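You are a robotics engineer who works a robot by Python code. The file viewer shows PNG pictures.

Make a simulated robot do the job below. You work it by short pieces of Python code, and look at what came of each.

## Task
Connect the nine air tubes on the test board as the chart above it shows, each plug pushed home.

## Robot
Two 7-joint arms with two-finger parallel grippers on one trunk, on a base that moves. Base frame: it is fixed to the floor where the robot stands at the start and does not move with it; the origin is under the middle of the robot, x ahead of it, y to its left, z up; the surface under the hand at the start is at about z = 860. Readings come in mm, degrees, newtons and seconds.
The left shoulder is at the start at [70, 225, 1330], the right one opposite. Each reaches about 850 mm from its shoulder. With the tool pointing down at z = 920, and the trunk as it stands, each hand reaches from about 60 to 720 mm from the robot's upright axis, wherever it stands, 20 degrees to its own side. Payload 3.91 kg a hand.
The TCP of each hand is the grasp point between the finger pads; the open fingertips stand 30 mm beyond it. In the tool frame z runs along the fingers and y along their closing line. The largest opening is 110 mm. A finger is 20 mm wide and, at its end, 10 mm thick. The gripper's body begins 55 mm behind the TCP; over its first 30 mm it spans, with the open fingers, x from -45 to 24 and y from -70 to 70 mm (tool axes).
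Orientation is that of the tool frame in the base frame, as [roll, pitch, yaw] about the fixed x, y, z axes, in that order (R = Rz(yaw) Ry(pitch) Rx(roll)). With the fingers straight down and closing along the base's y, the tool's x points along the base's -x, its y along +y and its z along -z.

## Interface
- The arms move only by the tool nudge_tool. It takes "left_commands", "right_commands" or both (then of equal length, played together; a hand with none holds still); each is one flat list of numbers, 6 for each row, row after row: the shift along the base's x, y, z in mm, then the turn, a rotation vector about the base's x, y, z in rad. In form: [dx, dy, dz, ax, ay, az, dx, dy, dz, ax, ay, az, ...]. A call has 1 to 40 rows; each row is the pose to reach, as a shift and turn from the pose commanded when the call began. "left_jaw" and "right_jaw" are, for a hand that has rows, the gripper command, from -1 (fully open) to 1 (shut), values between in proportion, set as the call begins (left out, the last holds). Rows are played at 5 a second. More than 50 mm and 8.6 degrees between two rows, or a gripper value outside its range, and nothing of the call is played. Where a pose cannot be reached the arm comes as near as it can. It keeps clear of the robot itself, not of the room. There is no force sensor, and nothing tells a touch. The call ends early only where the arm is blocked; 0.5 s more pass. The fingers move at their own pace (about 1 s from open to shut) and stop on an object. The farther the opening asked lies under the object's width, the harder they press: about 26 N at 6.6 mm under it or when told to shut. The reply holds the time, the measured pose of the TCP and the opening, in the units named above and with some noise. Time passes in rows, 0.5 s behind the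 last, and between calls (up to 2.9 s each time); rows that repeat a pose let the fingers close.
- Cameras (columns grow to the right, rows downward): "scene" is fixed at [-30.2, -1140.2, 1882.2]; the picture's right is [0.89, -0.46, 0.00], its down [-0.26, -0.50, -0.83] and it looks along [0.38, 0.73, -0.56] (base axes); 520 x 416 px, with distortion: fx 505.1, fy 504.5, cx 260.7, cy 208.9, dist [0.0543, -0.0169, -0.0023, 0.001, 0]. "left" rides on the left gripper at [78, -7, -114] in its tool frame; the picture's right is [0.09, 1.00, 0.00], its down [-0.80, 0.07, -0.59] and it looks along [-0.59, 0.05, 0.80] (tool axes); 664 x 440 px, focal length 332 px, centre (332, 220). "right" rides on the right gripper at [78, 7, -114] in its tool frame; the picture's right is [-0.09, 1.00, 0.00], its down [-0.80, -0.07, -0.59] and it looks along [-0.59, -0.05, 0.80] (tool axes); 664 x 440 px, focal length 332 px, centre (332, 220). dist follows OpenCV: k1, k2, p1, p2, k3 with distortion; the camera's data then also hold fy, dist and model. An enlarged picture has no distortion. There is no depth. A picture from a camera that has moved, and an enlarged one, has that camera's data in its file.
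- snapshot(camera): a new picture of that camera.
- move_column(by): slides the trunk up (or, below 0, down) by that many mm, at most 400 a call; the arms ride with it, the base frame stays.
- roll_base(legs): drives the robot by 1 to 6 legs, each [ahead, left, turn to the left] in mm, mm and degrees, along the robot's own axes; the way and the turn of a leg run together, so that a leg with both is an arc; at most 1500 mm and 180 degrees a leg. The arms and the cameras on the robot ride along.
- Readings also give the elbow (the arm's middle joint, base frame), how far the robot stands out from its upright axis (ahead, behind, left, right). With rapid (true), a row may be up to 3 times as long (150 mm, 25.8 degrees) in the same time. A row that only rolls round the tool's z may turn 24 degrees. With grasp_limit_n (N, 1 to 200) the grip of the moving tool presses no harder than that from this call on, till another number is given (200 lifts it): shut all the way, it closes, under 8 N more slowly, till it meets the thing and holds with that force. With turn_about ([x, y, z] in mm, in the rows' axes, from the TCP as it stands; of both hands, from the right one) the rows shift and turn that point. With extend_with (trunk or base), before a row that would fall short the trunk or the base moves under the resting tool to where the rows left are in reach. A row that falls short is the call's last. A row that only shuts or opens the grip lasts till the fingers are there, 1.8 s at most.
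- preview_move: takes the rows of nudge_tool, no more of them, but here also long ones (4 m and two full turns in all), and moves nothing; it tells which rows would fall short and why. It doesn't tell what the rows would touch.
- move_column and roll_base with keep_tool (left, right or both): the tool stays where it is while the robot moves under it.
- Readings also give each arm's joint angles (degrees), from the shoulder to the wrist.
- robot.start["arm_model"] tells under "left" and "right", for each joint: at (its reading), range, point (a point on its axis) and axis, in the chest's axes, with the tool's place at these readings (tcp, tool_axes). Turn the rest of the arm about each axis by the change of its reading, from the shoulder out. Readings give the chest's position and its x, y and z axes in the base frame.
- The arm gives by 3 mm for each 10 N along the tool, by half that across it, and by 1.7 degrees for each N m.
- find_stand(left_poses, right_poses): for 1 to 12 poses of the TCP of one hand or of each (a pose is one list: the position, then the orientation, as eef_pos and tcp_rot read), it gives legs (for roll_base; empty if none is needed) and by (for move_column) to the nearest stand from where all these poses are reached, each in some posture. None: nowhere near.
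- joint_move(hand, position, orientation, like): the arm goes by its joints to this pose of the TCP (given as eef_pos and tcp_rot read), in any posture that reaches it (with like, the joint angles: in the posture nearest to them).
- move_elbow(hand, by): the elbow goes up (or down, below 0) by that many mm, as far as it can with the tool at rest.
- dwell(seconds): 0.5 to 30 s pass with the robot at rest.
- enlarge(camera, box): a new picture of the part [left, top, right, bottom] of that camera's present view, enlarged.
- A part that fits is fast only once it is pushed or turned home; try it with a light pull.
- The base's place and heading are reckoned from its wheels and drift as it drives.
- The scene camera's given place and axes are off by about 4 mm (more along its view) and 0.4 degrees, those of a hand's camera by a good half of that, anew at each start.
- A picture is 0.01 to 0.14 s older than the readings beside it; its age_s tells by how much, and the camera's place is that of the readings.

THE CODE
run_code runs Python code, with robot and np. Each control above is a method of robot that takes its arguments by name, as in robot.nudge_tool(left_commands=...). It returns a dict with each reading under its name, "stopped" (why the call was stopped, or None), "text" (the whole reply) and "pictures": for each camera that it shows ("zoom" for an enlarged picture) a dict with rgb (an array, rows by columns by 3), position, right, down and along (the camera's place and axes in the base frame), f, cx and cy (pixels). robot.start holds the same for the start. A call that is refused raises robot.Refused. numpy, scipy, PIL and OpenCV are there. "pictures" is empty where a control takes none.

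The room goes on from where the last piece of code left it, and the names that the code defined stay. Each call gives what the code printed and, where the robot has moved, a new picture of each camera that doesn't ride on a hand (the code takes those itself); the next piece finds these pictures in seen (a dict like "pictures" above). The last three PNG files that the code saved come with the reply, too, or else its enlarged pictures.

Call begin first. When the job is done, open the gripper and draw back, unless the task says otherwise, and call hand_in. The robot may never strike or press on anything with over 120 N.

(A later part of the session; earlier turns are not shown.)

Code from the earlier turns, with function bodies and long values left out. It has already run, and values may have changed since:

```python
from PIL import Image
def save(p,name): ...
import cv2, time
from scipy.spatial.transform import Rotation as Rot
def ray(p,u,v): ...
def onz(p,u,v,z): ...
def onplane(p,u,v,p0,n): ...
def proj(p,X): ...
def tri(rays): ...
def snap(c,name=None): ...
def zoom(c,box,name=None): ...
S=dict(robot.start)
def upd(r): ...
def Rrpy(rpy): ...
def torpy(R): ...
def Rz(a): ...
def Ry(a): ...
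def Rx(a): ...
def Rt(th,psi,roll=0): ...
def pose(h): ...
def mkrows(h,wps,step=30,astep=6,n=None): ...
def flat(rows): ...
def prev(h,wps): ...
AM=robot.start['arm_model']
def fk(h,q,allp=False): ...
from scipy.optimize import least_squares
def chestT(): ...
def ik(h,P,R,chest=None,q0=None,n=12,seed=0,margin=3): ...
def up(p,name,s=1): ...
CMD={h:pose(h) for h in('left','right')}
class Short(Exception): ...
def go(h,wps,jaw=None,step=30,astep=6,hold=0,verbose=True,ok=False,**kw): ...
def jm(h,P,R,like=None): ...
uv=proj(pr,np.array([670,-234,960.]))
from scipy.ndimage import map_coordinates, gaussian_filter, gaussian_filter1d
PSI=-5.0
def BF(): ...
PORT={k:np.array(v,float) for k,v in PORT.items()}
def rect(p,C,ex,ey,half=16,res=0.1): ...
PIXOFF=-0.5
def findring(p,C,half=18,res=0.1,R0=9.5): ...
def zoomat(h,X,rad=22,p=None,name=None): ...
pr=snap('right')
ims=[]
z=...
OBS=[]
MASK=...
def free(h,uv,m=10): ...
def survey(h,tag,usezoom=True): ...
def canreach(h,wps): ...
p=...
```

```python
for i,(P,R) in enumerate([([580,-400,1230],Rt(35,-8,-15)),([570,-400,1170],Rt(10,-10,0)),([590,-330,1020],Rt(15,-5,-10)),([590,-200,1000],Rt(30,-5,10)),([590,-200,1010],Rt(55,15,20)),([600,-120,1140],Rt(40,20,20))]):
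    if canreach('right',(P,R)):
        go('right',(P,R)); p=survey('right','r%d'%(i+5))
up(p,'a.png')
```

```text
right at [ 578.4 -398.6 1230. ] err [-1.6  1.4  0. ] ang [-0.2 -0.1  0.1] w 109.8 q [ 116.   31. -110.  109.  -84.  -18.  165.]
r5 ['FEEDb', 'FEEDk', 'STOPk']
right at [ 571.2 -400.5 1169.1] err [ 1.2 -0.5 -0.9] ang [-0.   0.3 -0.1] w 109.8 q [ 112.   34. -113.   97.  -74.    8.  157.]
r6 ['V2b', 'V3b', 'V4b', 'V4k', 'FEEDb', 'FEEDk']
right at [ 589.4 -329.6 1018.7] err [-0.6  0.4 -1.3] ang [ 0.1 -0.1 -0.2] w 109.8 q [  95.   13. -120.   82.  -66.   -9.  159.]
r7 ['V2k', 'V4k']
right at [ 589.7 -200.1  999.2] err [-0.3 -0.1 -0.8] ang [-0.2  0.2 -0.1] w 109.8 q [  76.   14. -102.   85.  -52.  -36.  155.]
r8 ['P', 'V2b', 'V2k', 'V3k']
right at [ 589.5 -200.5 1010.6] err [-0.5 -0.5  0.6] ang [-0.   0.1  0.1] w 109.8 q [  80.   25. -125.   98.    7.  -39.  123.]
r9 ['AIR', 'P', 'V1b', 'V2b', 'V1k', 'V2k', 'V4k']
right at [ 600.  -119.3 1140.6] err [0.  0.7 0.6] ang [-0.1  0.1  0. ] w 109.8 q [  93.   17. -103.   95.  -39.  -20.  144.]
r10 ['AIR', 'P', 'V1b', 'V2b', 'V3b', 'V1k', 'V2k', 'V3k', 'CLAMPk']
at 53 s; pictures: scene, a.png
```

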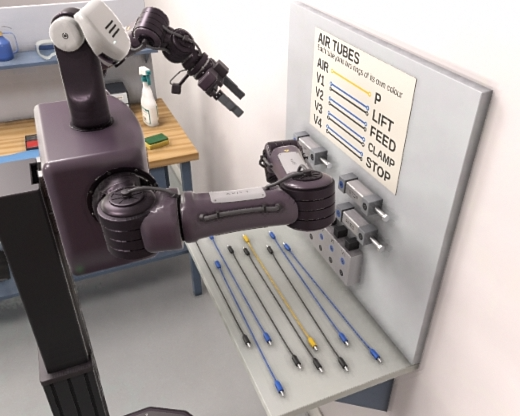

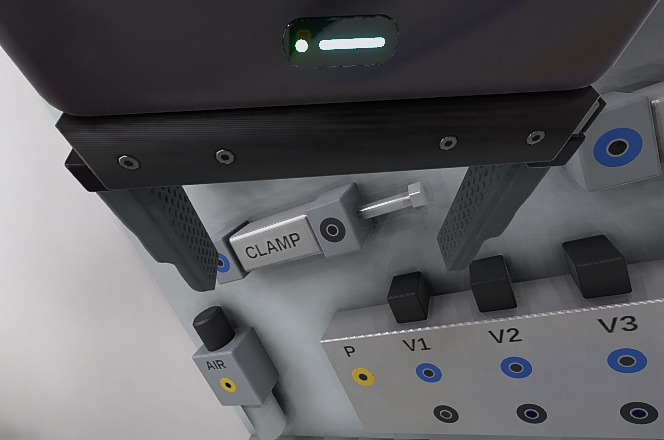

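```python
go('right',[([540,-300,1080],Rt(35,5)),([520,-560,1050],Rt(30,10))])
r=upd(robot.move_elbow(hand='right',by=-200)); print(np.round(S['right_joint angles']),S['right_elbow'],pose('right')[0])
for i,(P,R) in enumerate([([580,40,1270],Rt(38,-20)),([600,30,1170],Rt(38,-25,-15)),([600,100,1040],Rt(40,-25,0)),([610,60,1020],Rt(20,-5,10)),([600,-80,1010],Rt(35,-5,0)),([590,-130,1020],Rt(50,-30,-20)),([590,-200,1030],Rt(25,-20,0)),([590,-130,1170],Rt(25,-30,-15)),([600,-120,1250],Rt(40,-25,-15))]):
    if canreach('left',(P,R)):
        go('left',(P,R)); p=survey('left','l%d'%(i))
up(p,'a.png')
```

```text
right at [ 518.6 -560.  1049.6] err [-1.4  0.  -0.4] ang [-0.1  0.1 -0. ] w 109.8 q [ 101.   77. -123.  112.  -38.  -14.  103.]
[  6.  49.  -0. 107. -73. -36.  79.] [120.4, -653.2, 1194.6] [ 519.9 -559.8 1050.9]
left at [ 580.7   41.  1269.2] err [ 0.7  1.  -0.8] ang [0.2 0.  0. ] w 110.1 q [ 136.   75. -121.  123.  -63.   -3.  122.]
l0 ['CLAMPb', 'CLAMPk', 'LIFTb', 'FEEDb', 'FEEDk', 'STOPb']
left at [ 602.    30.6 1168.3] err [ 2.   0.6 -1.7] ang [ 0.3 -0.2 -0.1] w 110.1 q [ 119.   77. -126.  114.  -40.    4.  112.]
l1 ['AIR', 'P', 'V1b', 'V2b', 'V3b', 'V2k', 'V3k', 'CLAMPb', 'CLAMPk', 'FEEDb']
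left at [ 601.7   99.4 1039.6] err [ 1.7 -0.6 -0.4] ang [-0.  -0.2 -0.2] w 110.1 q [  98.   79. -126.  107.  -21.   -9.   90.]
l2 ['AIR', 'V2b', 'V3b', 'V4b', 'V1k', 'V2k', 'V3k', 'V4k']
left at [ 611.9   59.1 1019.1] err [ 1.9 -0.9 -0.9] ang [ 0.3 -0.2  0.1] w 110.1 q [  93.   52. -116.   98.  -59.  -23.  132.]
l3 ['AIR', 'V1k']
left at [ 601.4  -79.5 1009. ] err [ 1.4  0.5 -1. ] ang [0.1 0.1 0.1] w 110.1 q [  87.   42. -115.  105.  -43.  -38.  142.]
l4 ['AIR', 'P', 'V1b', 'V3b', 'V1k', 'V3k', 'V4k']
left at [ 590.7 -130.6 1019.4] err [ 0.7 -0.6 -0.6] ang [-0.1 -0.   0.4] w 110.1 q [  82.   53. -122.  107.    2.  -16.  108.]
l5 ['V2b', 'V3b', 'V2k', 'V3k', 'V4k']
left at [ 591.3 -202.3 1030.5] err [ 1.3 -2.3  0.5] ang [-0.1 -0.2  0.2] w 110.1 q [  90.   23. -111.   95.  -54.  -22.  143.]
l6 ['P', 'V2b', 'V3b', 'V4b', 'V2k', 'V3k', 'V4k']
left at [ 592.8 -131.1 1169.8] err [ 2.8 -1.1 -0.2] ang [ 0.2 -0.1 -0.1] w 110.1 q [ 105.   48. -105.  106.  -55.    6.  129.]
l7 ['P', 'V1b', 'V2b', 'V3b', 'V4b', 'V1k', 'V2k', 'V3k', 'V4k', 'FEEDb']
left at [ 600.3 -119.8 1250.1] err [0.3 0.2 0.1] ang [ 0.1 -0.2  0.1] w 110.1 q [ 110.   57. -100.  116.  -52.   -5.  136.]
l8 ['CLAMPk', 'FEEDb', 'FEEDk', 'STOPk']
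at 85 s; pictures: scene, a.png
```

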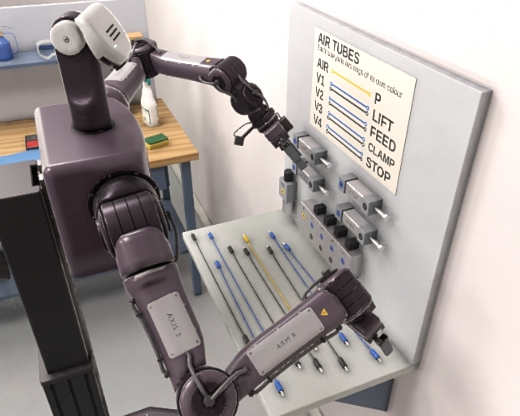

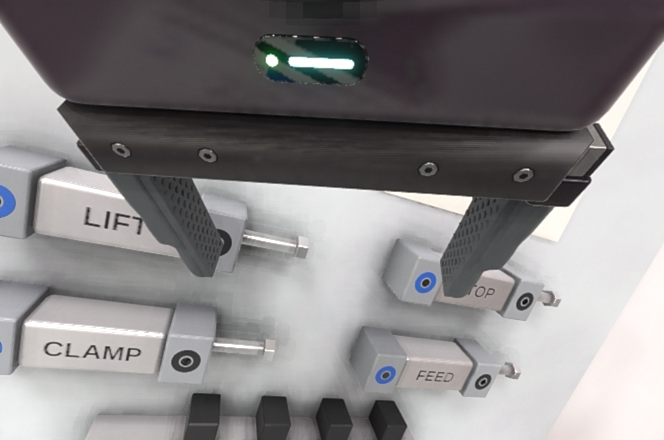

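```python
for i,(P,R) in enumerate([([620,-30,1260],Rt(35,-15,0)),([610,40,1270],Rt(28,-30,-10))]):
    if canreach('left',(P,R)):
        go('left',(P,R)); p=survey('left','l%d'%(i+9))
def BA(obs,perview=False):
    keys=list(PORT); x0=np.r_[np.zeros(12),np.concatenate([PORT[k] for k in keys])]
    hi=np.array([0 if o['h']=='left' else 1 for o in obs]); ki=np.array([keys.index(o['k']) for o in obs])
    O=np.array([o['o'] for o in obs]);RC=np.array([o['Rc'] for o in obs]);XY=np.array([o['xy'] for o in obs]);RI=np.linalg.inv(RC)
    def res(x):
        X=x[12:].reshape(-1,3)[ki]; xc=np.einsum('nij,nj->ni',RI,X-O)
        m=x[:12].reshape(2,6)
        xc=Rot.from_rotvec(np.radians(m[hi,3:])).inv().apply(xc-m[hi,:3])
        return np.r_[((xc[:,:2]/xc[:,2:]-XY)*xc[:,2:]).ravel(),x[:12]*0.01,(x[12:]-x0[12:])*0.002]
    s=least_squares(res,x0,loss='soft_l1',f_scale=0.3)
    e=s.fun[:2*len(obs)].reshape(-1,2)
    return s.x[:12].reshape(2,6),dict(zip(keys,s.x[12:].reshape(-1,3))),e,s
m,PP,e,s=BA(OBS)
with np.printoptions(precision=2):
    print(m,'rms',e.std(0)); 
    cov=np.linalg.inv(s.jac.T@s.jac)*e.var(); print('sd',np.sqrt(np.diag(cov))[:12])
    for k in PP: print(k,PP[k],sum(o['k']==k for o in OBS))
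    for t in dict.fromkeys(o['tag'] for o in OBS):
        ii=[i for i,o in enumerate(OBS) if o['tag']==t]; print(t,e[ii].mean(0),e[ii].std(0))
```

```text
left at [ 621.9  -31.2 1258.7] err [ 1.9 -1.2 -1.3] ang [-0.3 -0.1 -0.3] w 110.1 q [ 116.   57. -102.  113.  -68.   -8.  135.]
l9 ['CLAMPb', 'CLAMPk', 'LIFTk', 'FEEDb', 'STOPb']
left at [ 611.3   37.6 1269.7] err [ 1.3 -2.4 -0.3] ang [-0.2  0.   0.2] w 110.1 q [ 116.   68. -100.  102.  -71.   16.  107.]
l10 ['P', 'CLAMPb', 'CLAMPk', 'LIFTb', 'LIFTk']
[[-1.19  0.56 -3.39  0.19 -0.28 -0.08]
 [-2.81 -1.62 -2.24  0.34  0.35  0.18]] rms [0.54 0.75]
sd [1.07 1.11 0.65 0.14 0.1  0.08 0.98 1.23 0.54 0.15 0.12 0.08]
AIR [694.4   97.28 983.82] 6
P [681.18 -56.97 983.55] 10
V1b [ 676.55 -112.07  983.67] 8
V2b [ 671.27 -171.68  984.01] 11
V3b [ 666.26 -231.61  983.71] 10
V4b [ 661.07 -291.7   983.69] 8
V1k [ 676.39 -111.76  941.73] 9
V2k [ 671.02 -171.58  942.16] 11
V3k [ 665.83 -231.2   942.15] 9
V4k [ 660.9  -291.42  941.75] 11
CLAMPb [ 687.86   22.56 1114.19] 5
CLAMPk [ 678.97  -87.41 1113.65] 9
LIFTb [ 688.7    22.79 1203.32] 2
LIFTk [ 679.48  -87.4  1204.23] 3
FEEDb [ 665.23 -247.07 1114.02] 9
FEEDk [ 655.86 -356.94 1113.5 ] 6
STOPb [ 665.67 -247.17 1203.88] 3
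STOPk [ 655.67 -357.08 1203.58] 3
r0 [ 1.13 -1.47] [0.3  0.14]
r1 [-0.03  1.16] [0.13 0.11]
r2 [-0.39  0.06] [0.23 0.17]
r3 [ 0.04 -0.41] [0.19 0.28]
r4 [ 0.07 -0.08] [0.29 0.29]
r5 [-0.15  0.11] [0.14 0.09]
r6 [ 0.04 -0.03] [0.28 0.12]
r7 [ 0.01 -1.5 ] [0.07 0.  ]
r8 [-0.49  0.05] [0.08 0.25]
r9 [-0.62  0.17] [0.35 0.19]
r10 [0.2  0.37] [0.36 0.22]
l0 [-0.19  0.29] [0.32 0.35]
l1 [ 0.58 -0.42] [0.25 0.26]
l2 [ 0.05 -0.12] [0.11 0.13]
l3 [-0.68 -1.83] [0.08 0.21]
l4 [0.06 0.42] [0.12 0.18]
l5 [-0.14 -1.06] [0.15 0.15]
l6 [0.27 1.04] [0.12 0.16]
l7 [-0.58 -0.12] [0.12 0.2 ]
l8 [0.   1.02] [0.24 0.32]
l9 [ 0.67 -0.86] [0.29 0.32]
l10 [-0.79  0.66] [0.22 0.28]
at 91 s; pictures: scene, 280_zoom.png, 281_zoom.png, 282_zoom.png
```

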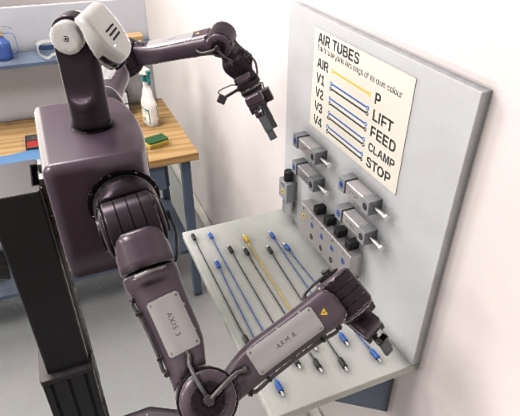

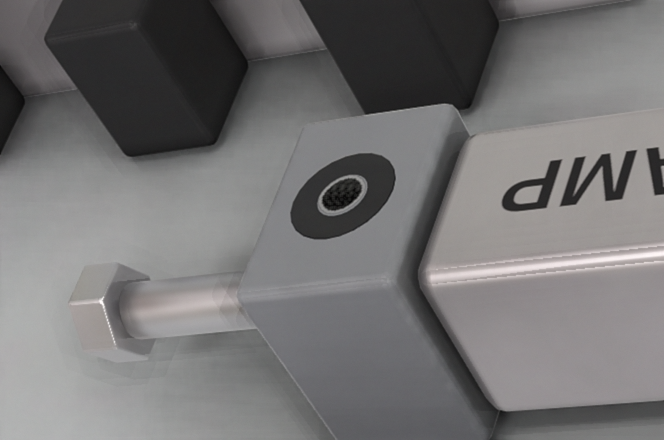

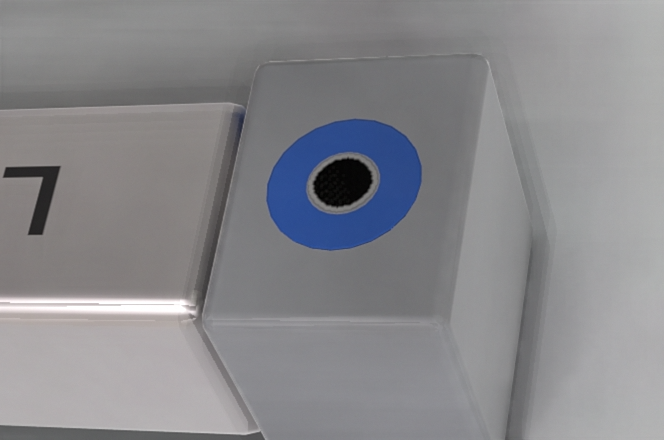

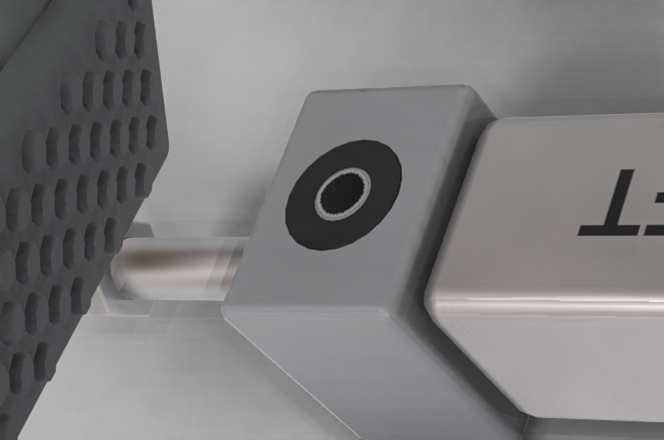

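```python
def BA2(obs,sp=0.6,sa=0.12):
    keys=list(PORT); tags=list(dict.fromkeys(o['tag'] for o in obs)); nt=len(tags); nk=len(keys)
    x0=np.r_[np.zeros(12),np.concatenate([PP[k] for k in keys]),np.zeros(6*nt)]
    hi=np.array([0 if o['h']=='left' else 1 for o in obs]); ki=np.array([keys.index(o['k']) for o in obs]); ti=np.array([tags.index(o['tag']) for o in obs])
    O=np.array([o['o'] for o in obs]);RC=np.array([o['Rc'] for o in obs]);XY=np.array([o['xy'] for o in obs]);RI=np.linalg.inv(RC)
    def res(x):
        X=x[12:12+3*nk].reshape(-1,3)[ki]; xc=np.einsum('nij,nj->ni',RI,X-O)
        m=x[:12].reshape(2,6); v=x[12+3*nk:].reshape(-1,6); mm=m[hi]+v[ti]
        xc=Rot.from_rotvec(np.radians(mm[:,3:])).inv().apply(xc-mm[:,:3])
        return np.r_[((xc[:,:2]/xc[:,2:]-XY)*xc[:,2:]).ravel()/0.05,(m/[2.5,2.5,2.5,.25,.25,.25]).ravel(),(v/[sp,sp,sp,sa,sa,sa]).ravel()]
    s=least_squares(res,x0)
    e=s.fun[:2*len(obs)].reshape(-1,2)*0.05
    return s.x[:12].reshape(2,6),dict(zip(keys,s.x[12:12+3*nk].reshape(-1,3))),e,dict(zip(tags,s.x[12+3*nk:].reshape(-1,6))),s
m,PP2,e,V,s=BA2(OBS)
with np.printoptions(precision=2):
    print(m,'rms',e.std(0),'sd',np.sqrt(np.diag(np.linalg.inv(s.jac.T@s.jac)))[:12])
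    for k in PP2: print(k,PP2[k],Rz(4.9)@(PP2[k]-PP2['V1k']))
    for t in V: print(t,V[t])
go('left',[([540,0,1150],Rt(20,-5)),([560,0,1020],Rt(0,-5))])
p=snap('left'); up(p,'a.png')
```

```text
[[-0.9   1.68 -3.01  0.05 -0.28  0.07]
 [-0.62 -0.81 -2.13  0.2   0.07  0.2 ]] rms [0.01 0.01] sd [0.59 0.67 0.61 0.07 0.07 0.06 0.57 0.69 0.59 0.07 0.07 0.06]
AIR [696.18  97.66 985.65] [  0.47 209.92  42.29]
P [682.65 -56.74 985.41] [ 0.17 54.92 42.06]
V1b [ 677.8  -111.52  985.34] [ 0.03 -0.07 41.98]
V2b [ 672.56 -171.28  985.25] [ -0.09 -60.06  41.9 ]
V3b [ 667.33 -231.04  985.15] [  -0.2  -120.05   41.79]
V4b [ 662.09 -290.81  985.06] [  -0.31 -180.05   41.7 ]
V1k [ 677.78 -111.45  943.35] [0. 0. 0.]
V2k [ 672.54 -171.21  943.27] [ -0.12 -59.99  -0.08]
V3k [ 667.31 -230.97  943.17] [  -0.22 -119.98   -0.19]
V4k [ 662.08 -290.75  943.06] [  -0.33 -179.98   -0.29]
CLAMPb [ 689.58   22.73 1115.53] [  0.29 134.7  172.18]
CLAMPk [ 679.97  -86.82 1115.37] [  0.08  24.72 172.02]
LIFTb [ 689.61   22.6  1205.51] [  0.33 134.57 262.16]
LIFTk [ 680.    -86.96 1205.36] [  0.12  24.59 262.01]
FEEDb [ 666.06 -246.2  1115.09] [  -0.17 -135.26  171.73]
FEEDk [ 656.46 -355.78 1114.88] [  -0.37 -245.26  171.53]
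STOPb [ 666.12 -246.31 1205.07] [  -0.1  -135.37  261.72]
STOPk [ 656.51 -355.94 1204.87] [  -0.31 -245.41  261.51]
r0 [ 1.05 -1.44 -0.05  0.   -0.01  0.09]
r1 [-0.38  0.9   0.3  -0.11  0.04  0.02]
r2 [-1.04 -0.01 -0.39 -0.01 -0.01  0.03]
r3 [ 0.24 -0.4  -0.34  0.03  0.03 -0.02]
r4 [ 0.18 -0.18  0.44  0.06  0.    0.12]
r5 [-0.28  0.36 -0.56 -0.01  0.01 -0.08]
r6 [ 1.05 -0.04  0.64  0.07  0.05 -0.06]
r7 [-0.07 -0.68  0.04  0.12 -0.02  0.  ]
r8 [-0.54  0.25 -0.36 -0.03 -0.06  0.01]
r9 [-0.78  0.19  0.35 -0.02  0.   -0.03]
r10 [ 0.54  1.01 -0.18 -0.05 -0.02 -0.03]
l0 [ 0.22  0.06 -0.25 -0.04 -0.04 -0.06]
l1 [-0.19 -0.55  0.25 -0.01  0.05  0.02]
l2 [ 0.45  0.15  0.33 -0.03 -0.02  0.04]
l3 [-0.24 -0.62  0.07  0.1  -0.04  0.06]
l4 [-0.02  0.49  0.43 -0.07 -0.01  0.04]
l5 [-0.07 -0.48 -0.9   0.08 -0.01 -0.03]
l6 [ 0.69  0.82  0.24 -0.04  0.   -0.02]
l7 [-0.5  -0.41  0.02  0.01  0.01 -0.06]
l8 [ 0.11  0.24  0.35 -0.08 -0.05  0.  ]
l9 [ 0.39 -0.56 -0.53  0.05  0.08 -0.01]
l10 [-0.88  0.96 -0.18  0.05 -0.04  0.05]
left at [ 562.3   -1.7 1018. ] err [ 2.3 -1.7 -2. ] ang [-0.1 -0.1 -0.1] w 110.1 q [  94.   44. -114.   93.  -68.    2.  139.]
at 93 s; pictures: scene, a.png
```

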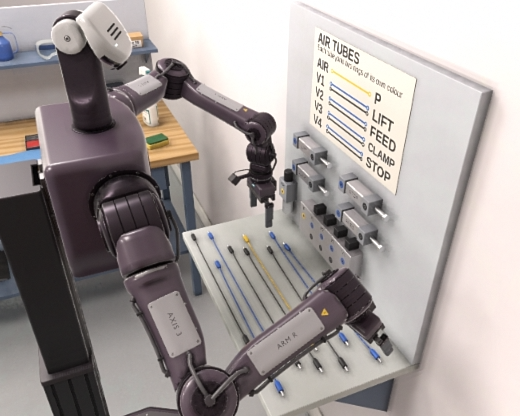

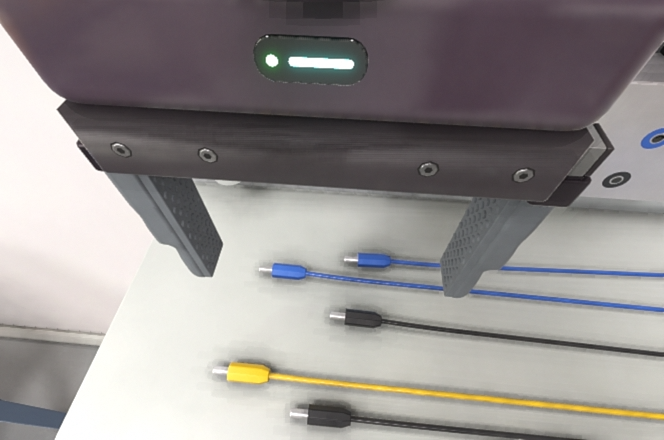

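```python
MOUNT={'left':m[0].copy(),'right':m[1].copy()}
PSI=-5.0
GRID={'AIR':(210,42),'P':(55,42),'CLAMPb':(135,172),'CLAMPk':(25,172),'LIFTb':(135,262),'LIFTk':(25,262),'FEEDb':(-135,172),'FEEDk':(-245,172),'STOPb':(-135,262),'STOPk':(-245,262)}
for i in range(4): GRID['V%db'%(i+1)]=(-60*i,42); GRID['V%dk'%(i+1)]=(-60*i,0)
n_,l_,u_=BF()
ORG=np.mean([PP2[k]-GRID[k][0]*l_-GRID[k][1]*u_ for k in GRID],0)
PORT={k:ORG+GRID[k][0]*l_+GRID[k][1]*u_ for k in GRID}
print(ORG,np.abs(np.array([PORT[k]-PP2[k] for k in GRID])).max(0))
def corr(p,h):
    if h=='scene': return p
    p=dict(p); Rc=np.c_[p['right'],p['down'],p['along']]; mm=MOUNT[h]
    p['position']=np.array(p['position'])+Rc@mm[:3]; Rn=Rc@Rot.from_rotvec(np.radians(mm[3:])).as_matrix()
    U,_,Vt=np.linalg.svd(Rn);Rn=U@Vt
    p['right'],p['down'],p['along']=Rn.T; p['tcp']=pose(h); p['h']=h
    return p
def snap(c,name=None):
    p=corr(robot.snapshot(camera=c)['pictures'][c],c)
    if name: up(p,name)
    return p
def zoom(c,box,name=None):
    p=corr(robot.enlarge(camera=c,box=[int(round(b)) for b in box])['pictures']['zoom'],c)
    if name: (up if c!='scene' else save)(p,name)
    return p
upd(robot.dwell(seconds=0.5))
p=snap('left')
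X=onz(p,664-248,440-373,866); print(X)
z=zoomat('left',X,rad=25,p=p,name='a.png')
def gridimg(im,half,res,step=5,name=None,s=1,lab=True):
    hx,hy=(half,half) if np.isscalar(half) else half
    im=np.nan_to_num(im).clip(0,255).astype(np.uint8).copy()
    ov=im.copy()
    for a in np.arange(-(hx//step)*step,hx+.1,step):
        x=int(round((a+hx)/res)); cv2.line(ov,(x,0),(x,im.shape[0]),(255,0,0) if a==0 else (0,200,0),1)
        if lab: cv2.putText(im,'%d'%a,(x+2,12),0,0.4,(255,0,255),1);cv2.putText(ov,'%d'%a,(x+2,12),0,0.4,(255,0,255),1)
    for b in np.arange(-(hy//step)*step,hy+.1,step):
        y=int(round((b+hy)/res)); cv2.line(ov,(0,y),(im.shape[1],y),(255,0,0) if b==0 else (0,200,0),1)
        if lab: cv2.putText(im,'%d'%b,(2,y-2),0,0.4,(255,0,255),1);cv2.putText(ov,'%d'%b,(2,y-2),0,0.4,(255,0,255),1)
    im=cv2.addWeighted(im,0.6,ov,0.4,0)
    if name: Image.fromarray(im).save(name)
    return im
gridimg(rect(z,X,-l_,-n_,(35,15),0.08),(35,15),0.08,name='b.png');
```

```text
[ 677.8 -111.6  943.2] [0.1 0.3 0.4]
[540.9  60.7 866. ]
at 93 s; pictures: scene, a.png, b.png
```

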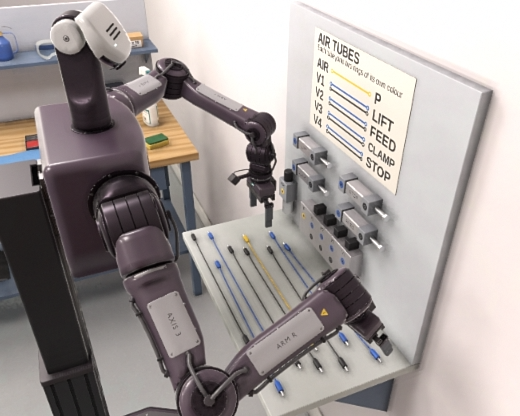

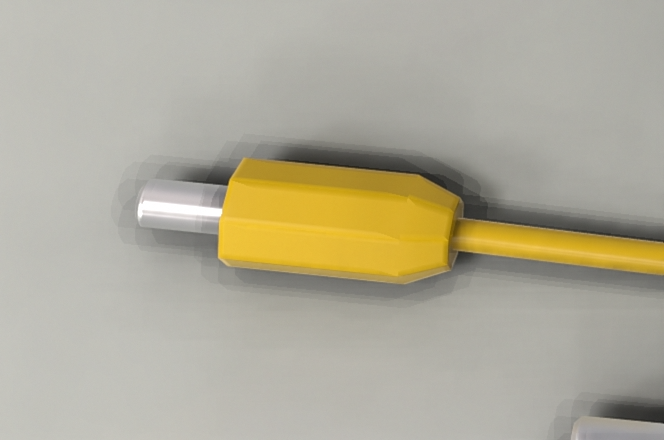

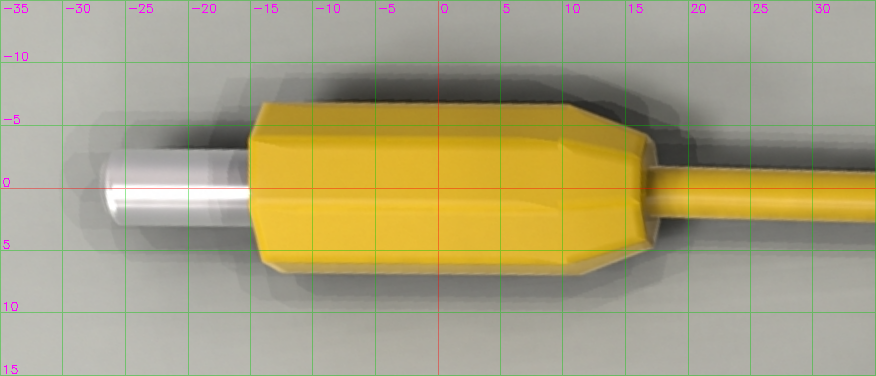

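```python
VIEWS=[z]
W=[([520,-400,1050],Rt(35,40)),([540,-230,1060],Rt(45,85))]
if canreach('right',W):
    go('right',W)
    upd(robot.dwell(seconds=0.5))
    p=snap('right','a.png')
    PL,RL=pose('left')
    F=PL+RL@np.array([0,-55,15])
    z=zoomat('right',F,rad=35,p=p,name='b.png')
    gridimg(rect(z,PL+RL@np.array([0,-57,10]),RL[:,0],RL[:,2],(30,30),0.1),(30,30),0.1,name='c.png');
```

```text
right at [ 538.7 -230.  1061.6] err [-1.3  0.   1.6] ang [0.  0.3 0.2] w 109.8 q [ 44.  28. -46.  88. -73.  -6.  36.]
at 97 s; pictures: scene, a.png, b.png, c.png
```

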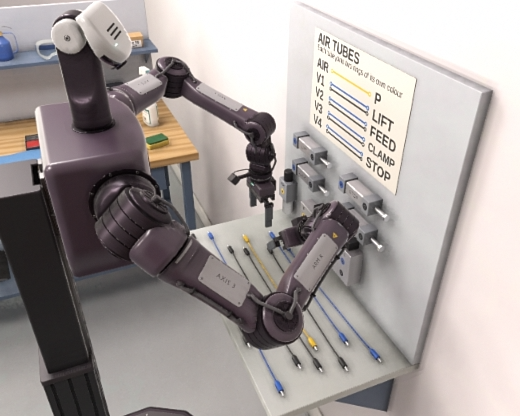

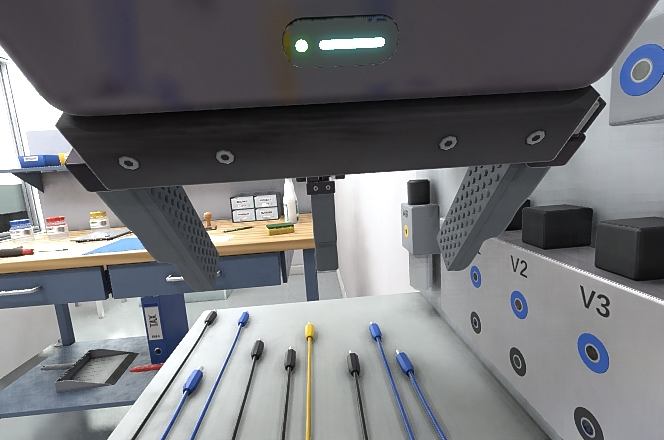

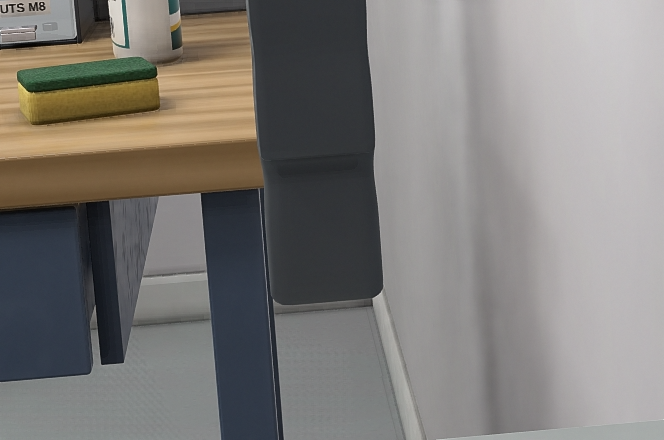

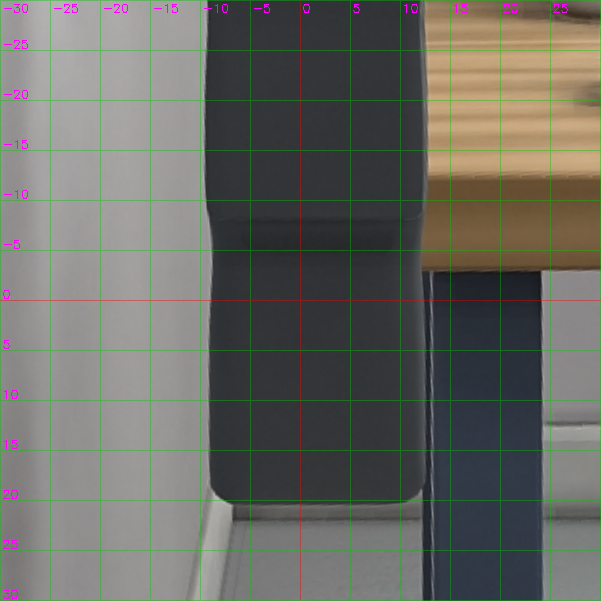

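```python
z2=zoomat('right',np.array([541,60,867.]),rad=25,p=p)
zs=zoom('scene',[215,130,300,240],'a.png')
# rectify the same plug from both views on several heights
rows=[]
for zz in (864,867,870,873):
    C=np.array([540.9,60.7,zz])
    rows.append(np.hstack([gridimg(rect(v,C,-l_,-n_,(35,10),0.12),(35,10),0.12) for v in (VIEWS[0],z2)]))
Image.fromarray(np.vstack(rows)).save('b.png')
up(z2,'c.png')
print(VIEWS[0]['position'],z2['position'])
```

```text
[ 483.8   -2.  1138.4] [ 520.2 -365.5 1086.2]
at 97 s; pictures: a.png, b.png, c.png
```

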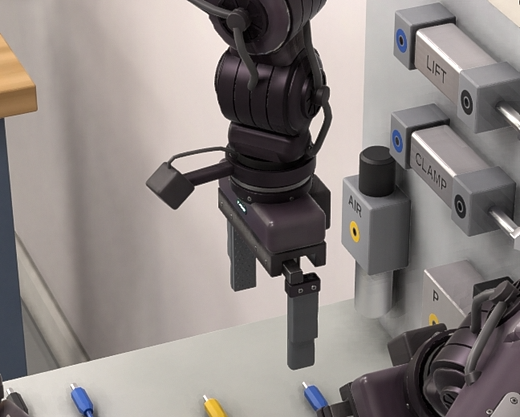

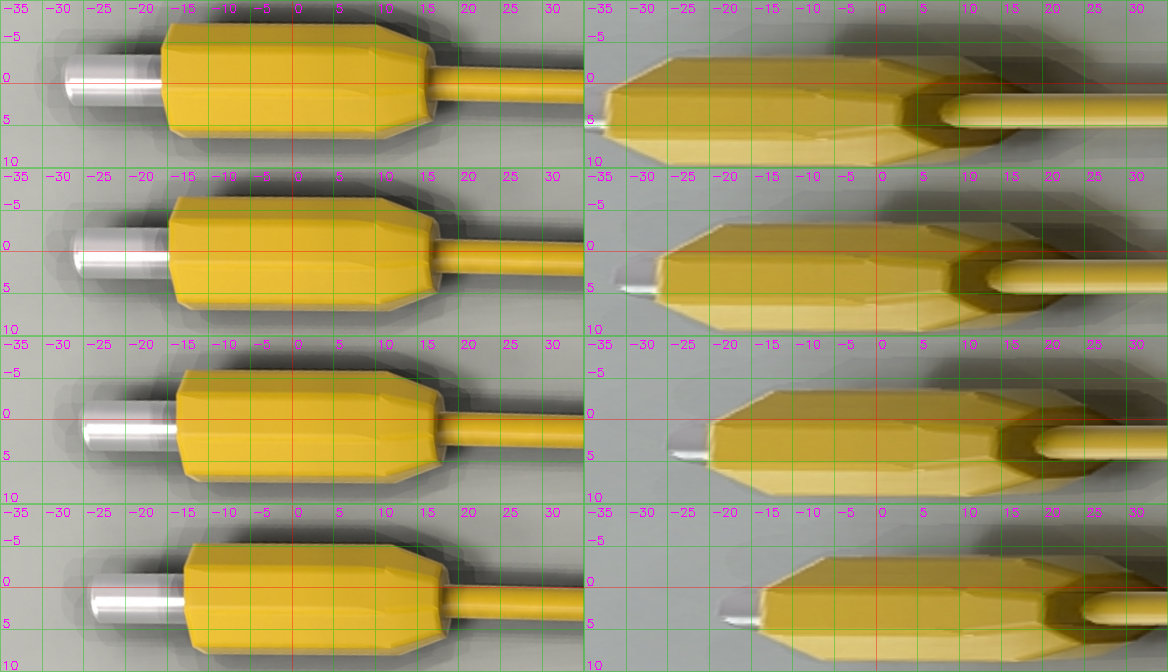

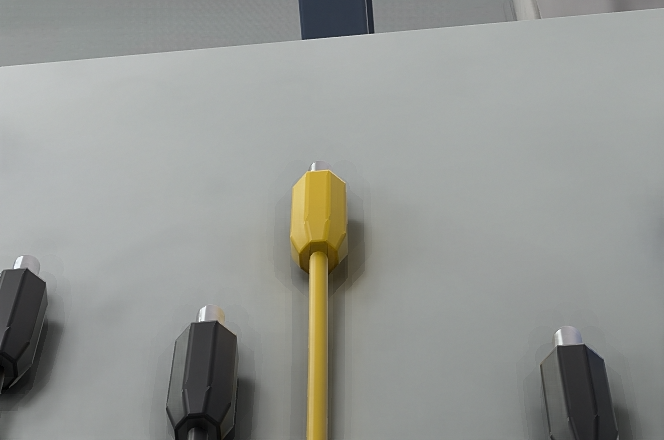

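```python
ZT=860.5; ZP=867.0
def B(l,u,d): return ORG+l*l_+u*u_-d*n_
def toB(X):
    X=np.asarray(X,float)-ORG; return np.stack([X@l_,X@u_,-(X@n_)],-1)
def hd(psi): return np.array([np.cos(np.radians(psi)),np.sin(np.radians(psi)),0])
CORN=np.array([10.5,0,30.4])
def grasp_pose(F,psi,th=35,back=19,zc=0.8):
    R=Rt(th,psi); c=np.array([F[0],F[1],ZT+zc])-back*hd(psi)
    return c-R@CORN,R
for h,F,psi in [('right',[529,-517],-96),('left',[586,-18],84)]:
    P,R=grasp_pose(F,psi)
    print(h,P)
    for q,e in ik(h,P,R,n=10): print('  ',q,e)
    print(' up')
    for q,e in ik(h,P+[0,0,80],R,n=6): print('  ',q,e)
```

```text
right [ 531.9 -489.3  892.2]
   [  74.3    9.2 -125.1   52.9  -78.3  -13.1 -125.9] [ 377.1 -477.4 1290.8]
   [  35.6   12.2  -31.7   51.3  -81.   -95.9 -169. ] [ 277.  -490.4 1152.6]
 up
left [583.1 -45.7 892.2]
   [ 30.3  11.4 -52.7  63.1  22.9 -99.4 105.4] [ 297.3   56.5 1131.4]
   [  41.4    5.1  -39.3   43.1  -76.5  -93.8 -169. ] [ 344.1   22.5 1167.1]
   [  71.7   -2.7 -125.6   40.3  -80.2  -10.2 -128.6] [ 410.5  -27.4 1276.8]
 up
   [  31.    16.3  -48.    78.3   10.8 -111.3  111.8] [ 301.    82.2 1138.3]
at 97 s; pictures: none, as the robot has not moved
```

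```python
def rodr(a,t):
    K=np.array([[0,-a[2],a[1]],[a[2],0,-a[0]],[-a[1],a[0],0]]); return np.eye(3)+np.sin(t)*K+(1-np.cos(t))*K@K
AX={h:np.array([np.array(a)/np.linalg.norm(a) for a in AM[h]['axis']]) for h in AM}; PT={h:np.array(AM[h]['point']) for h in AM}
def fk2(h,q):
    m=AM[h]; Rr=np.eye(3); t=np.zeros(3); pts=np.zeros((7,3));axs=np.zeros((7,3))
    for i in range(7):
        a=AX[h][i];p=PT[h][i]; pts[i]=Rr@p+t;axs[i]=Rr@a
        Ri=rodr(a,np.radians(q[i]-m['at'][i])); t=t+Rr@(p-Ri@p);Rr=Rr@Ri
    return Rr@np.array(m['tcp'])+t,Rr@np.array(m['tool_axes']).T,pts,axs
def ik2(h,P,R,q0,chest=None,opt=True,it=60):
    c,A=chest if chest is not None else chestT()
    Pc=A.T@(np.asarray(P,float)-c);Rc=A.T@R; rg=np.array(AM[h]['range']); q=np.array(q0,float)
    for i in range(it):
        p,Rm,pts,axs=fk2(h,q); e=np.r_[Pc-p,200*Rot.from_matrix(Rc@Rm.T).as_rotvec()]
        J=np.vstack([np.cross(axs,p-pts).T,200*axs.T])*np.pi/180
        Jp=J.T@np.linalg.inv(J@J.T+1e-3*np.eye(6)); dq=Jp@e
        if opt and i<it-6:
            g=np.exp(-(q-rg[:,0])/12)-np.exp(-(rg[:,1]-q)/12); g=(np.eye(7)-Jp@J)@g
            dq+=np.clip(40*np.linalg.norm(g),0,3)*g/(np.linalg.norm(g)+1e-9)
        q+=dq*min(1,10/max(np.abs(dq).max(),1e-9))
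    mg=np.minimum(q-rg[:,0],rg[:,1]-q)
    return q,round(float(mg.min()),1),round(float(np.linalg.norm(e)),1),A@pts[3]+c
QP=np.array([30,11,-53,63,23,-99,105.])
c,A=chestT()
for dz in (0,50):
 for th in (30,35):
  for h,F,psi in [('right',[529,-517],-96),('left',[586,-18],84),('right',[357,-508],-96),('left',[409,-6],84),('left',[448,142],84),('right',[403,-365],-96)]:
    P,R=grasp_pose(F,psi,th); ch=(c+[0,0,dz],A)
    a=ik2(h,P,R,QP,ch); b=ik2(h,P+[0,0,50],R,a[0],ch)
    print(dz,th,h,F,a[0].round(),a[1:3],'up',b[1:3])
```

```text
0 30 right [529, -517] [ 22.  18. -39.  73.  18. -97. 103.] (18.2, 0.0) up (10.8, 0.0)
0 30 left [586, -18] [ 27.  12. -45.  67.  17. -98. 106.] (17.3, 0.0) up (9.7, 0.0)
0 30 right [357, -508] [  -3.   36.  -42.  107.   17. -101.  118.] (13.6, 0.0) up (6.9, 0.0)
0 30 left [409, -6] [   6.   30.  -53.  103.   13. -106.  126.] (8.9, 0.0) up (1.8, 0.0)
0 30 left [448, 142] [ -7.  36. -28. 103.  22. -94.  99.] (20.9, 0.0) up (14.2, 0.0)
0 30 right [403, -365] [  14.   18.  -58.   92.   12. -110.  131.] (5.1, 0.0) up (-2.2, 0.0)
0 35 right [529, -517] [ 25.  19. -46.  71.  18. -99. 107.] (16.4, 0.0) up (9.1, 0.0)
0 35 left [586, -18] [ 30.  12. -51.  64.  17. -99. 110.] (15.6, 0.0) up (8.1, 0.0)
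0 35 right [357, -508] [   2.   38.  -49.  105.   14. -105.  125.] (10.3, 0.0) up (3.7, 0.0)
0 35 left [409, -6] [  11.   30.  -59.  100.   11. -109.  131.] (5.5, 0.0) up (-1.5, 0.0)
0 35 left [448, 142] [ -2.  40. -37. 101.  20. -97. 108.] (18.3, 0.0) up (11.9, 0.0)
0 35 right [403, -365] [  17.   17.  -62.   88.   11. -113.  134.] (2.1, 0.0) up (-5.1, 0.0)
50 30 right [529, -517] [ 22.  14. -39.  62.  18. -88. 104.] (26.5, 0.0) up (18.2, 0.0)
50 30 left [586, -18] [ 27.   8. -45.  56.  15. -89. 109.] (25.9, 0.0) up (17.3, 0.0)
50 30 right [357, -508] [ -1.  33. -47.  97.  25. -94. 114.] (20.5, 0.0) up (13.7, 0.0)
50 30 left [409, -6] [  7.  27. -58.  93.  22. -99. 121.] (16.0, 0.0) up (8.9, 0.0)
50 30 left [448, 142] [ -6.  32. -31.  93.  24. -87.  98.] (28.1, 0.0) up (20.9, 0.0)
50 30 right [403, -365] [  15.   15.  -62.   82.   21. -102.  126.] (12.6, 0.0) up (5.1, 0.0)
50 35 right [529, -517] [ 25.  14. -46.  59.  20. -90. 106.] (24.8, 0.0) up (16.4, 0.0)
50 35 left [586, -18] [ 30.   7. -51.  52.  16. -91. 112.] (24.5, 0.0) up (15.6, 0.0)
50 35 right [357, -508] [  4.  34. -55.  95.  23. -98. 120.] (16.9, 0.0) up (10.3, 0.0)
50 35 left [409, -6] [  12.   27.  -64.   90.   20. -102.  127.] (12.5, 0.0) up (5.5, 0.0)
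50 35 left [448, 142] [ -0.  36. -41.  91.  25. -90. 105.] (25.1, 0.0) up (18.3, 0.0)
50 35 right [403, -365] [  18.   14.  -66.   78.   20. -105.  129.] (9.6, 0.0) up (2.1, 0.0)
at 97 s; pictures: none, as the robot has not moved
```

```python
r=upd(robot.move_column(by=45)); print(S['chest position'])
CMD={h:pose(h) for h in CMD}
go('right',[([530,-330,1060],Rt(35,40)),([520,-440,1020],Rt(35,-5))])
P,R=grasp_pose([529,-517],-96)
W=[([525,-480,980],Rt(35,-50)),(P+[0,0,45],R)]
print(prev('right',W))
print(ik2('right',*CMD['right'],S['right_joint angles']))
```

```text
[53.5, -194.1, 1424.6]
right at [ 519.5 -440.5 1021.9] err [-0.5 -0.5  1.9] ang [-0.1  0.2  0.3] w 109.8 q [ 12.  48. -36. 112. -36. -57.  87.]
every row is in reach
(array([ 13. ,  48.7, -37.6, 111.4, -35.7, -56.5,  87.6]), 32.6, 0.0, array([ 140.6, -644.9, 1226.7]))
at 102 s; pictures: scene
```

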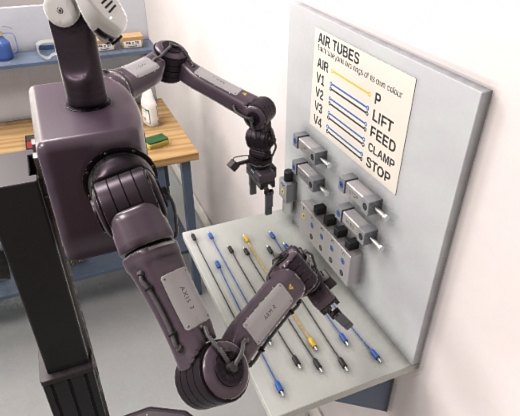

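```python
def jw(w): return float(np.clip(1-2*w/110,-1,1))
go('right',W,jaw=jw(26),hold=3)
p=snap('right','a.png')
z=zoomat('right',np.array([531,-502,ZP]),rad=30,p=p,name='b.png')
print(S['chest position'])
```

```text
right at [ 531.5 -488.9  938.7] err [-0.4  0.4  1.5] ang [0.2 0.2 0.3] w 26.2 q [  23.   20.  -42.   74.    3. -100.  119.]
[52.3, -194.3, 1427.2]
at 107 s; pictures: scene, a.png, b.png
```

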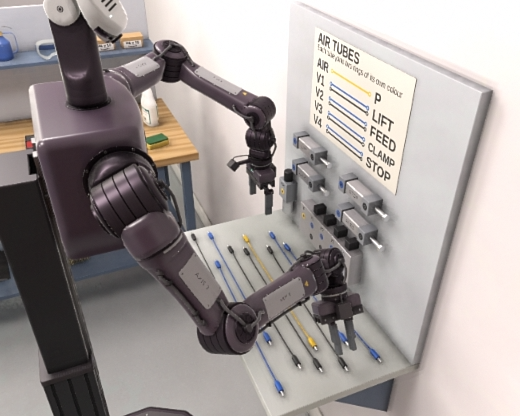

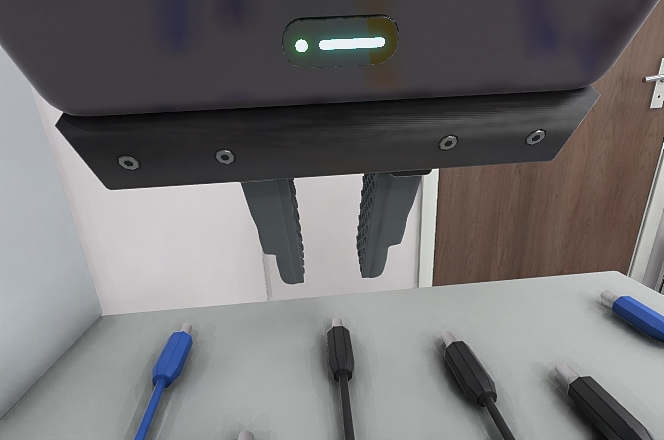

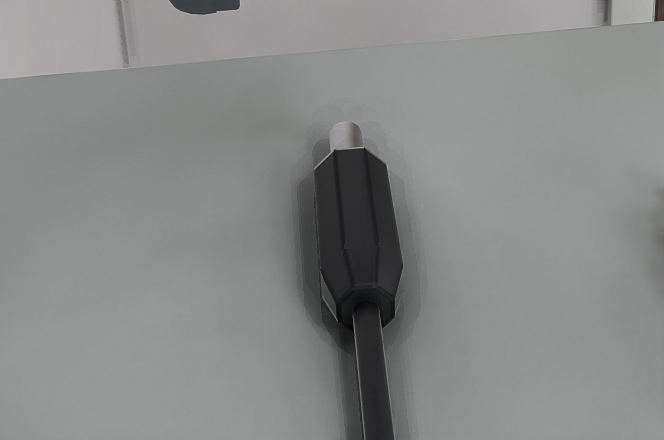

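```python
from scipy.spatial import ConvexHull
DIM=dict(af=12.8,Lb=24.0,Lt=6.0,rs=0.62,rn=3.0,Ln=12.5,ch=0.7)
def plugverts(D):
    an=np.radians(22.5+45*np.arange(8)); Rr=D['af']/2/np.cos(np.pi/8)
    body=np.vstack([np.c_[np.full(8,a),s*Rr*np.cos(an),s*Rr*np.sin(an)] for a,s in((0,1),(-D['Lb'],1),(-D['Lb']-D['Lt'],D['rs']))])
    an=np.linspace(0,2*np.pi,24,endpoint=False)
    nip=np.vstack([np.c_[np.full(24,a),r*np.cos(an),r*np.sin(an)] for a,r in((0,D['rn']),(D['Ln']-D['ch'],D['rn']),(D['Ln'],D['rn']-D['ch']))])
    return np.vstack([body,nip])
def pproj(p,X): return proj(p,X)+PIXOFF
def silhouette(p,F,R,D,sp=4,excl=None):
    Vv=plugverts(D); uv=pproj(p,F+Vv@R.T); out=[]
    hb=ConvexHull(uv[:24]).vertices; hn=ConvexHull(uv[24:]).vertices+24
    pb=uv[hb].astype(np.float32); pn=uv[hn].astype(np.float32)
    sc=p['f']/((F-p['position'])@p['along'])
    an=np.linspace(0,2*np.pi,8,endpoint=False)
    tb=np.vstack([np.c_[np.full(8,a),r*np.cos(an),r*np.sin(an)] for a,r in((-30,3),(-50,4.5))]); tu=pproj(p,F+tb@R.T); pt=tu[ConvexHull(tu).vertices].astype(np.float32)
    behind=(p['position']-F)@R[:,0]<0
    for hh,part in((hb,0),(hn,1)):
        for a,b in zip(hh,np.roll(hh,-1)):
            L=np.linalg.norm(uv[b]-uv[a]); 
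            if L<1e-6: continue
            k=max(1,int(L/sp)); t=(uv[b]-uv[a])/L; nn=np.array([t[1],-t[0]])
            for s in (np.arange(k)+.5)/k:
                x=uv[a]*(1-s)+uv[b]*s; xt=(float(x[0]),float(x[1]))
                if part==1 and cv2.pointPolygonTest(pb,xt,True)>-0.5*sc: continue
                if part==0 and cv2.pointPolygonTest(pt,xt,False)>0: continue
                if part==0 and not behind and cv2.pointPolygonTest(pn,xt,True)>-0.3*sc: continue
                if excl is not None and excl(p,x,Vv[a]*(1-s)+Vv[b]*s): continue
                H,Wd=p['rgb'].shape[:2]
                if not(8<x[0]<Wd-8 and 8<x[1]<H-8): continue
                out.append((a,b,s,nn[0],nn[1],part,min(1,L/k/sp)))
    return np.array(out),sc
def edges(p,x,nn,rng,sig=1.0):
    if 'g' not in p: p['g']=[gaussian_filter(np.asarray(p['rgb'])[...,c].astype(float),0.8) for c in range(3)]
    ts=np.arange(-rng-2,rng+2.01,0.25); X=x[:,None,:]+ts[None,:,None]*nn[:,None,:]; tt=np.c_[-nn[:,1],nn[:,0]]
    G=0
    for c in range(3):
        pr_=sum(map_coordinates(p['g'][c],[X[...,1]+k*tt[:,1:2],X[...,0]+k*tt[:,0:1]],order=1,mode='nearest') for k in(-1.5,0,1.5))/3
        G=G+gaussian_filter1d(pr_,sig*3,axis=1,order=1)**2
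    G=np.sqrt(G)*4; Gw=G*np.exp(-0.5*(ts/(rng*0.9))**2); Gw[:,:8]=0;Gw[:,-8:]=0
    m=Gw.argmax(1); ii=np.arange(len(x))
    for _ in range(4):
        m=np.clip(m+(G[ii,m+1]>G[ii,m]).astype(int)-(G[ii,m-1]>G[ii,m]).astype(int),2,len(ts)-3)
    return ts[m],G[ii,m]
def fitplug(views,F0,Rp0,sig,D=None,fitdim=(),rngs=(1.5,0.8,0.4,0.3),excl=None,wn=1.0):
    # sig: prior sd for (axial,lateral,vertical mm; roll,pitch,yaw deg) in plug axes
    D=dict(D or DIM); sig=np.array(sig,float); x=np.r_[np.zeros(6),[D[k] for k in fitdim]]
    def un(x):
        DD=dict(D); DD.update(zip(fitdim,x[6:])); return F0+Rp0@x[:3],Rp0@Rot.from_rotvec(np.radians(x[3:6])).as_matrix(),DD
    for rg in rngs:
        F,R,DD=un(x); data=[]
        for p in views:
            sl,sc=silhouette(p,F,R,DD,excl=excl); uv=pproj(p,F+plugverts(DD)@R.T)
            a,b=sl[:,0].astype(int),sl[:,1].astype(int); s=sl[:,2:3]; xx=uv[a]*(1-s)+uv[b]*s; nn=sl[:,3:5]
            t,g=edges(p,xx,nn,max(1.5,rg*sc)); w=np.clip(g/8,0,1)*np.sqrt(sl[:,6])*np.where(sl[:,5]>0,wn,1)
            data.append((p,a,b,s,nn,xx+nn*t[:,None],w,sc))
        def res(x):
            F,R,DD=un(x); Vw=F+plugverts(DD)@R.T; o=[]
            for p,a,b,s,nn,y,w,sc in data:
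                uv=pproj(p,Vw); o.append(((uv[a]*(1-s)+uv[b]*s-y)*nn).sum(1)/sc*w)
            e=np.concatenate(o)/(0.1+rg*0.1)
            return np.r_[np.sign(e)*np.sqrt(np.log1p(e*e)),x[:6]/sig]
        so=least_squares(res,x); x=so.x
    F,R,DD=un(x)
    return dict(F=F,R=R,D=DD,x=x,data=data,cost=float(np.mean(so.fun[:-6]**2)))
def overlay(p,F,R,D=None,fit=None,pts=(),rot=True):
    im=np.asarray(p['rgb']).astype(np.uint8).copy(); uv=pproj(p,F+plugverts(D or DIM)@R.T)
    for sl,col in((slice(0,24),(255,0,0)),(slice(24,None),(255,0,255))):
        q=uv[sl]; q=q[ConvexHull(q).vertices]; cv2.polylines(im,[np.round(q*16).astype(np.int32)],True,col,1,cv2.LINE_AA,4)
    if fit:
        for d in fit['data']:
            if d[0] is p:
                for y,w in zip(d[5],d[6]):
                    if w>0.3: im[int(round(y[1])),int(round(y[0]))]=(0,255,0)
    for X in pts:
        q=pproj(p,X); cv2.drawMarker(im,(int(round(q[0])),int(round(q[1]))),(0,255,255),cv2.MARKER_CROSS,9,1)
    return im[::-1,::-1] if rot else im
def colmask(p,col):
    im=np.asarray(p['rgb']).astype(float); r,g,b=im[...,0],im[...,1],im[...,2]
    if col=='b': return ((b-r)>0.3*b+8).astype(np.float32)
    if col=='y': return ((r-b)>0.35*r+8).astype(np.float32)
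    ref=np.percentile(im.mean(2),70); return ((im.max(2)<0.55*ref)&(np.abs(b-r)<25)).astype(np.float32)
def coarse(p,F0,psi,col,rad=10,dpsi=12):
    M=colmask(p,col); best=None; Vb=plugverts(DIM)[:24]
    for ps in psi+np.arange(-dpsi,dpsi+.1,3):
        R=Rz(ps); F=F0.copy()
        for it in range(2):
            uv=pproj(p,F+Vb@R.T); c=uv.mean(0); q=uv[ConvexHull(uv).vertices]
            T=np.zeros(M.shape,np.float32); cv2.fillConvexPoly(T,np.round(q).astype(np.int32),1)
            sc=p['f']/((F-p['position'])@p['along']); k=int(2*sc)*2+1
            T=2*T-cv2.dilate(T,np.ones((k,k)))
            from scipy.signal import fftconvolve
            C=fftconvolve(M,T[::-1,::-1],mode='full'); H,Wd=M.shape; r_=int((rad if it==0 else 3)*sc)
            sub=C[H-1-r_:H+r_,Wd-1-r_:Wd+r_]; j,i=np.unravel_index(sub.argmax(),sub.shape)
            u0=proj(p,F-15*R[:,0])+[i-r_,j-r_]; F=onz(p,u0[0],u0[1],F0[2])+15*R[:,0]; s=sub.max()/max((T>0).sum(),1)
        if best is None or s>best[0]: best=(s,F,ps)
    return best
def heading(R): return float(np.degrees(np.arctan2(R[1,0],R[0,0])))
def locate(p,F0,psi,col,rad=10,dpsi=12):
    s,F,ps=coarse(p,np.array([F0[0],F0[1],ZP]),psi,col,rad,dpsi)
    f=fitplug([p],F,Rz(ps),[3,3,.02,.02,.02,5]); f['score']=s; f['psi']=heading(f['R'])
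    return f
t=time.time()
f=locate(z,[529,-517],-96,'k'); print(f['F'],f['psi'],f['score'],f['cost'],time.time()-t)
f1=fitplug([z],f['F'],f['R'],[3,3,.02,.02,.02,5],fitdim=('af','Lb','Lt','rs','rn','Ln'));print(f1['F'],f1['D'],f1['cost'])
g=locate(VIEWS[0],[542,75],85,'y'); print(g['F'],g['psi'],g['score'],g['cost'])
g1=fitplug([VIEWS[0]],g['F'],g['R'],[3,3,.02,.02,.02,5],fitdim=('af','Lb','Lt','rs','rn','Ln','ch'));print(g1['F'],g1['D'],g1['cost'])
Image.fromarray(overlay(z,f1['F'],f1['R'],f1['D'],f1)).save('a.png')
Image.fromarray(overlay(VIEWS[0],g1['F'],g1['R'],g1['D'],g1)).save('b.png')
```

```text
[ 525.6 -510.4  867. ] -104.50966644792796 0.7915950744558992 0.7214709557370393 1.8989500999450684
[ 525.7 -509.8  867. ] {'af': np.float64(13.662285154765168), 'Lb': np.float64(25.118583098836954), 'Lt': np.float64(3.2492322929573016), 'rs': np.float64(0.7419121669794766), 'rn': np.float64(1.0067682858602978), 'Ln': np.float64(15.898708160381332), 'ch': 0.7} 0.8075585643537264
[541.8  73.5 867. ] 84.59098043244772 0.9458994514569266 0.3658135083864095
[541.8  73.6 867. ] {'af': np.float64(12.639781378080377), 'Lb': np.float64(24.145661013325967), 'Lt': np.float64(5.974594525479059), 'rs': np.float64(0.6662374674664108), 'rn': np.float64(3.0214303926085404), 'Ln': np.float64(12.345905541046585), 'ch': np.float64(0.1487265299469698)} 0.04111079867520325
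at 107 s; pictures: a.png, b.png
```

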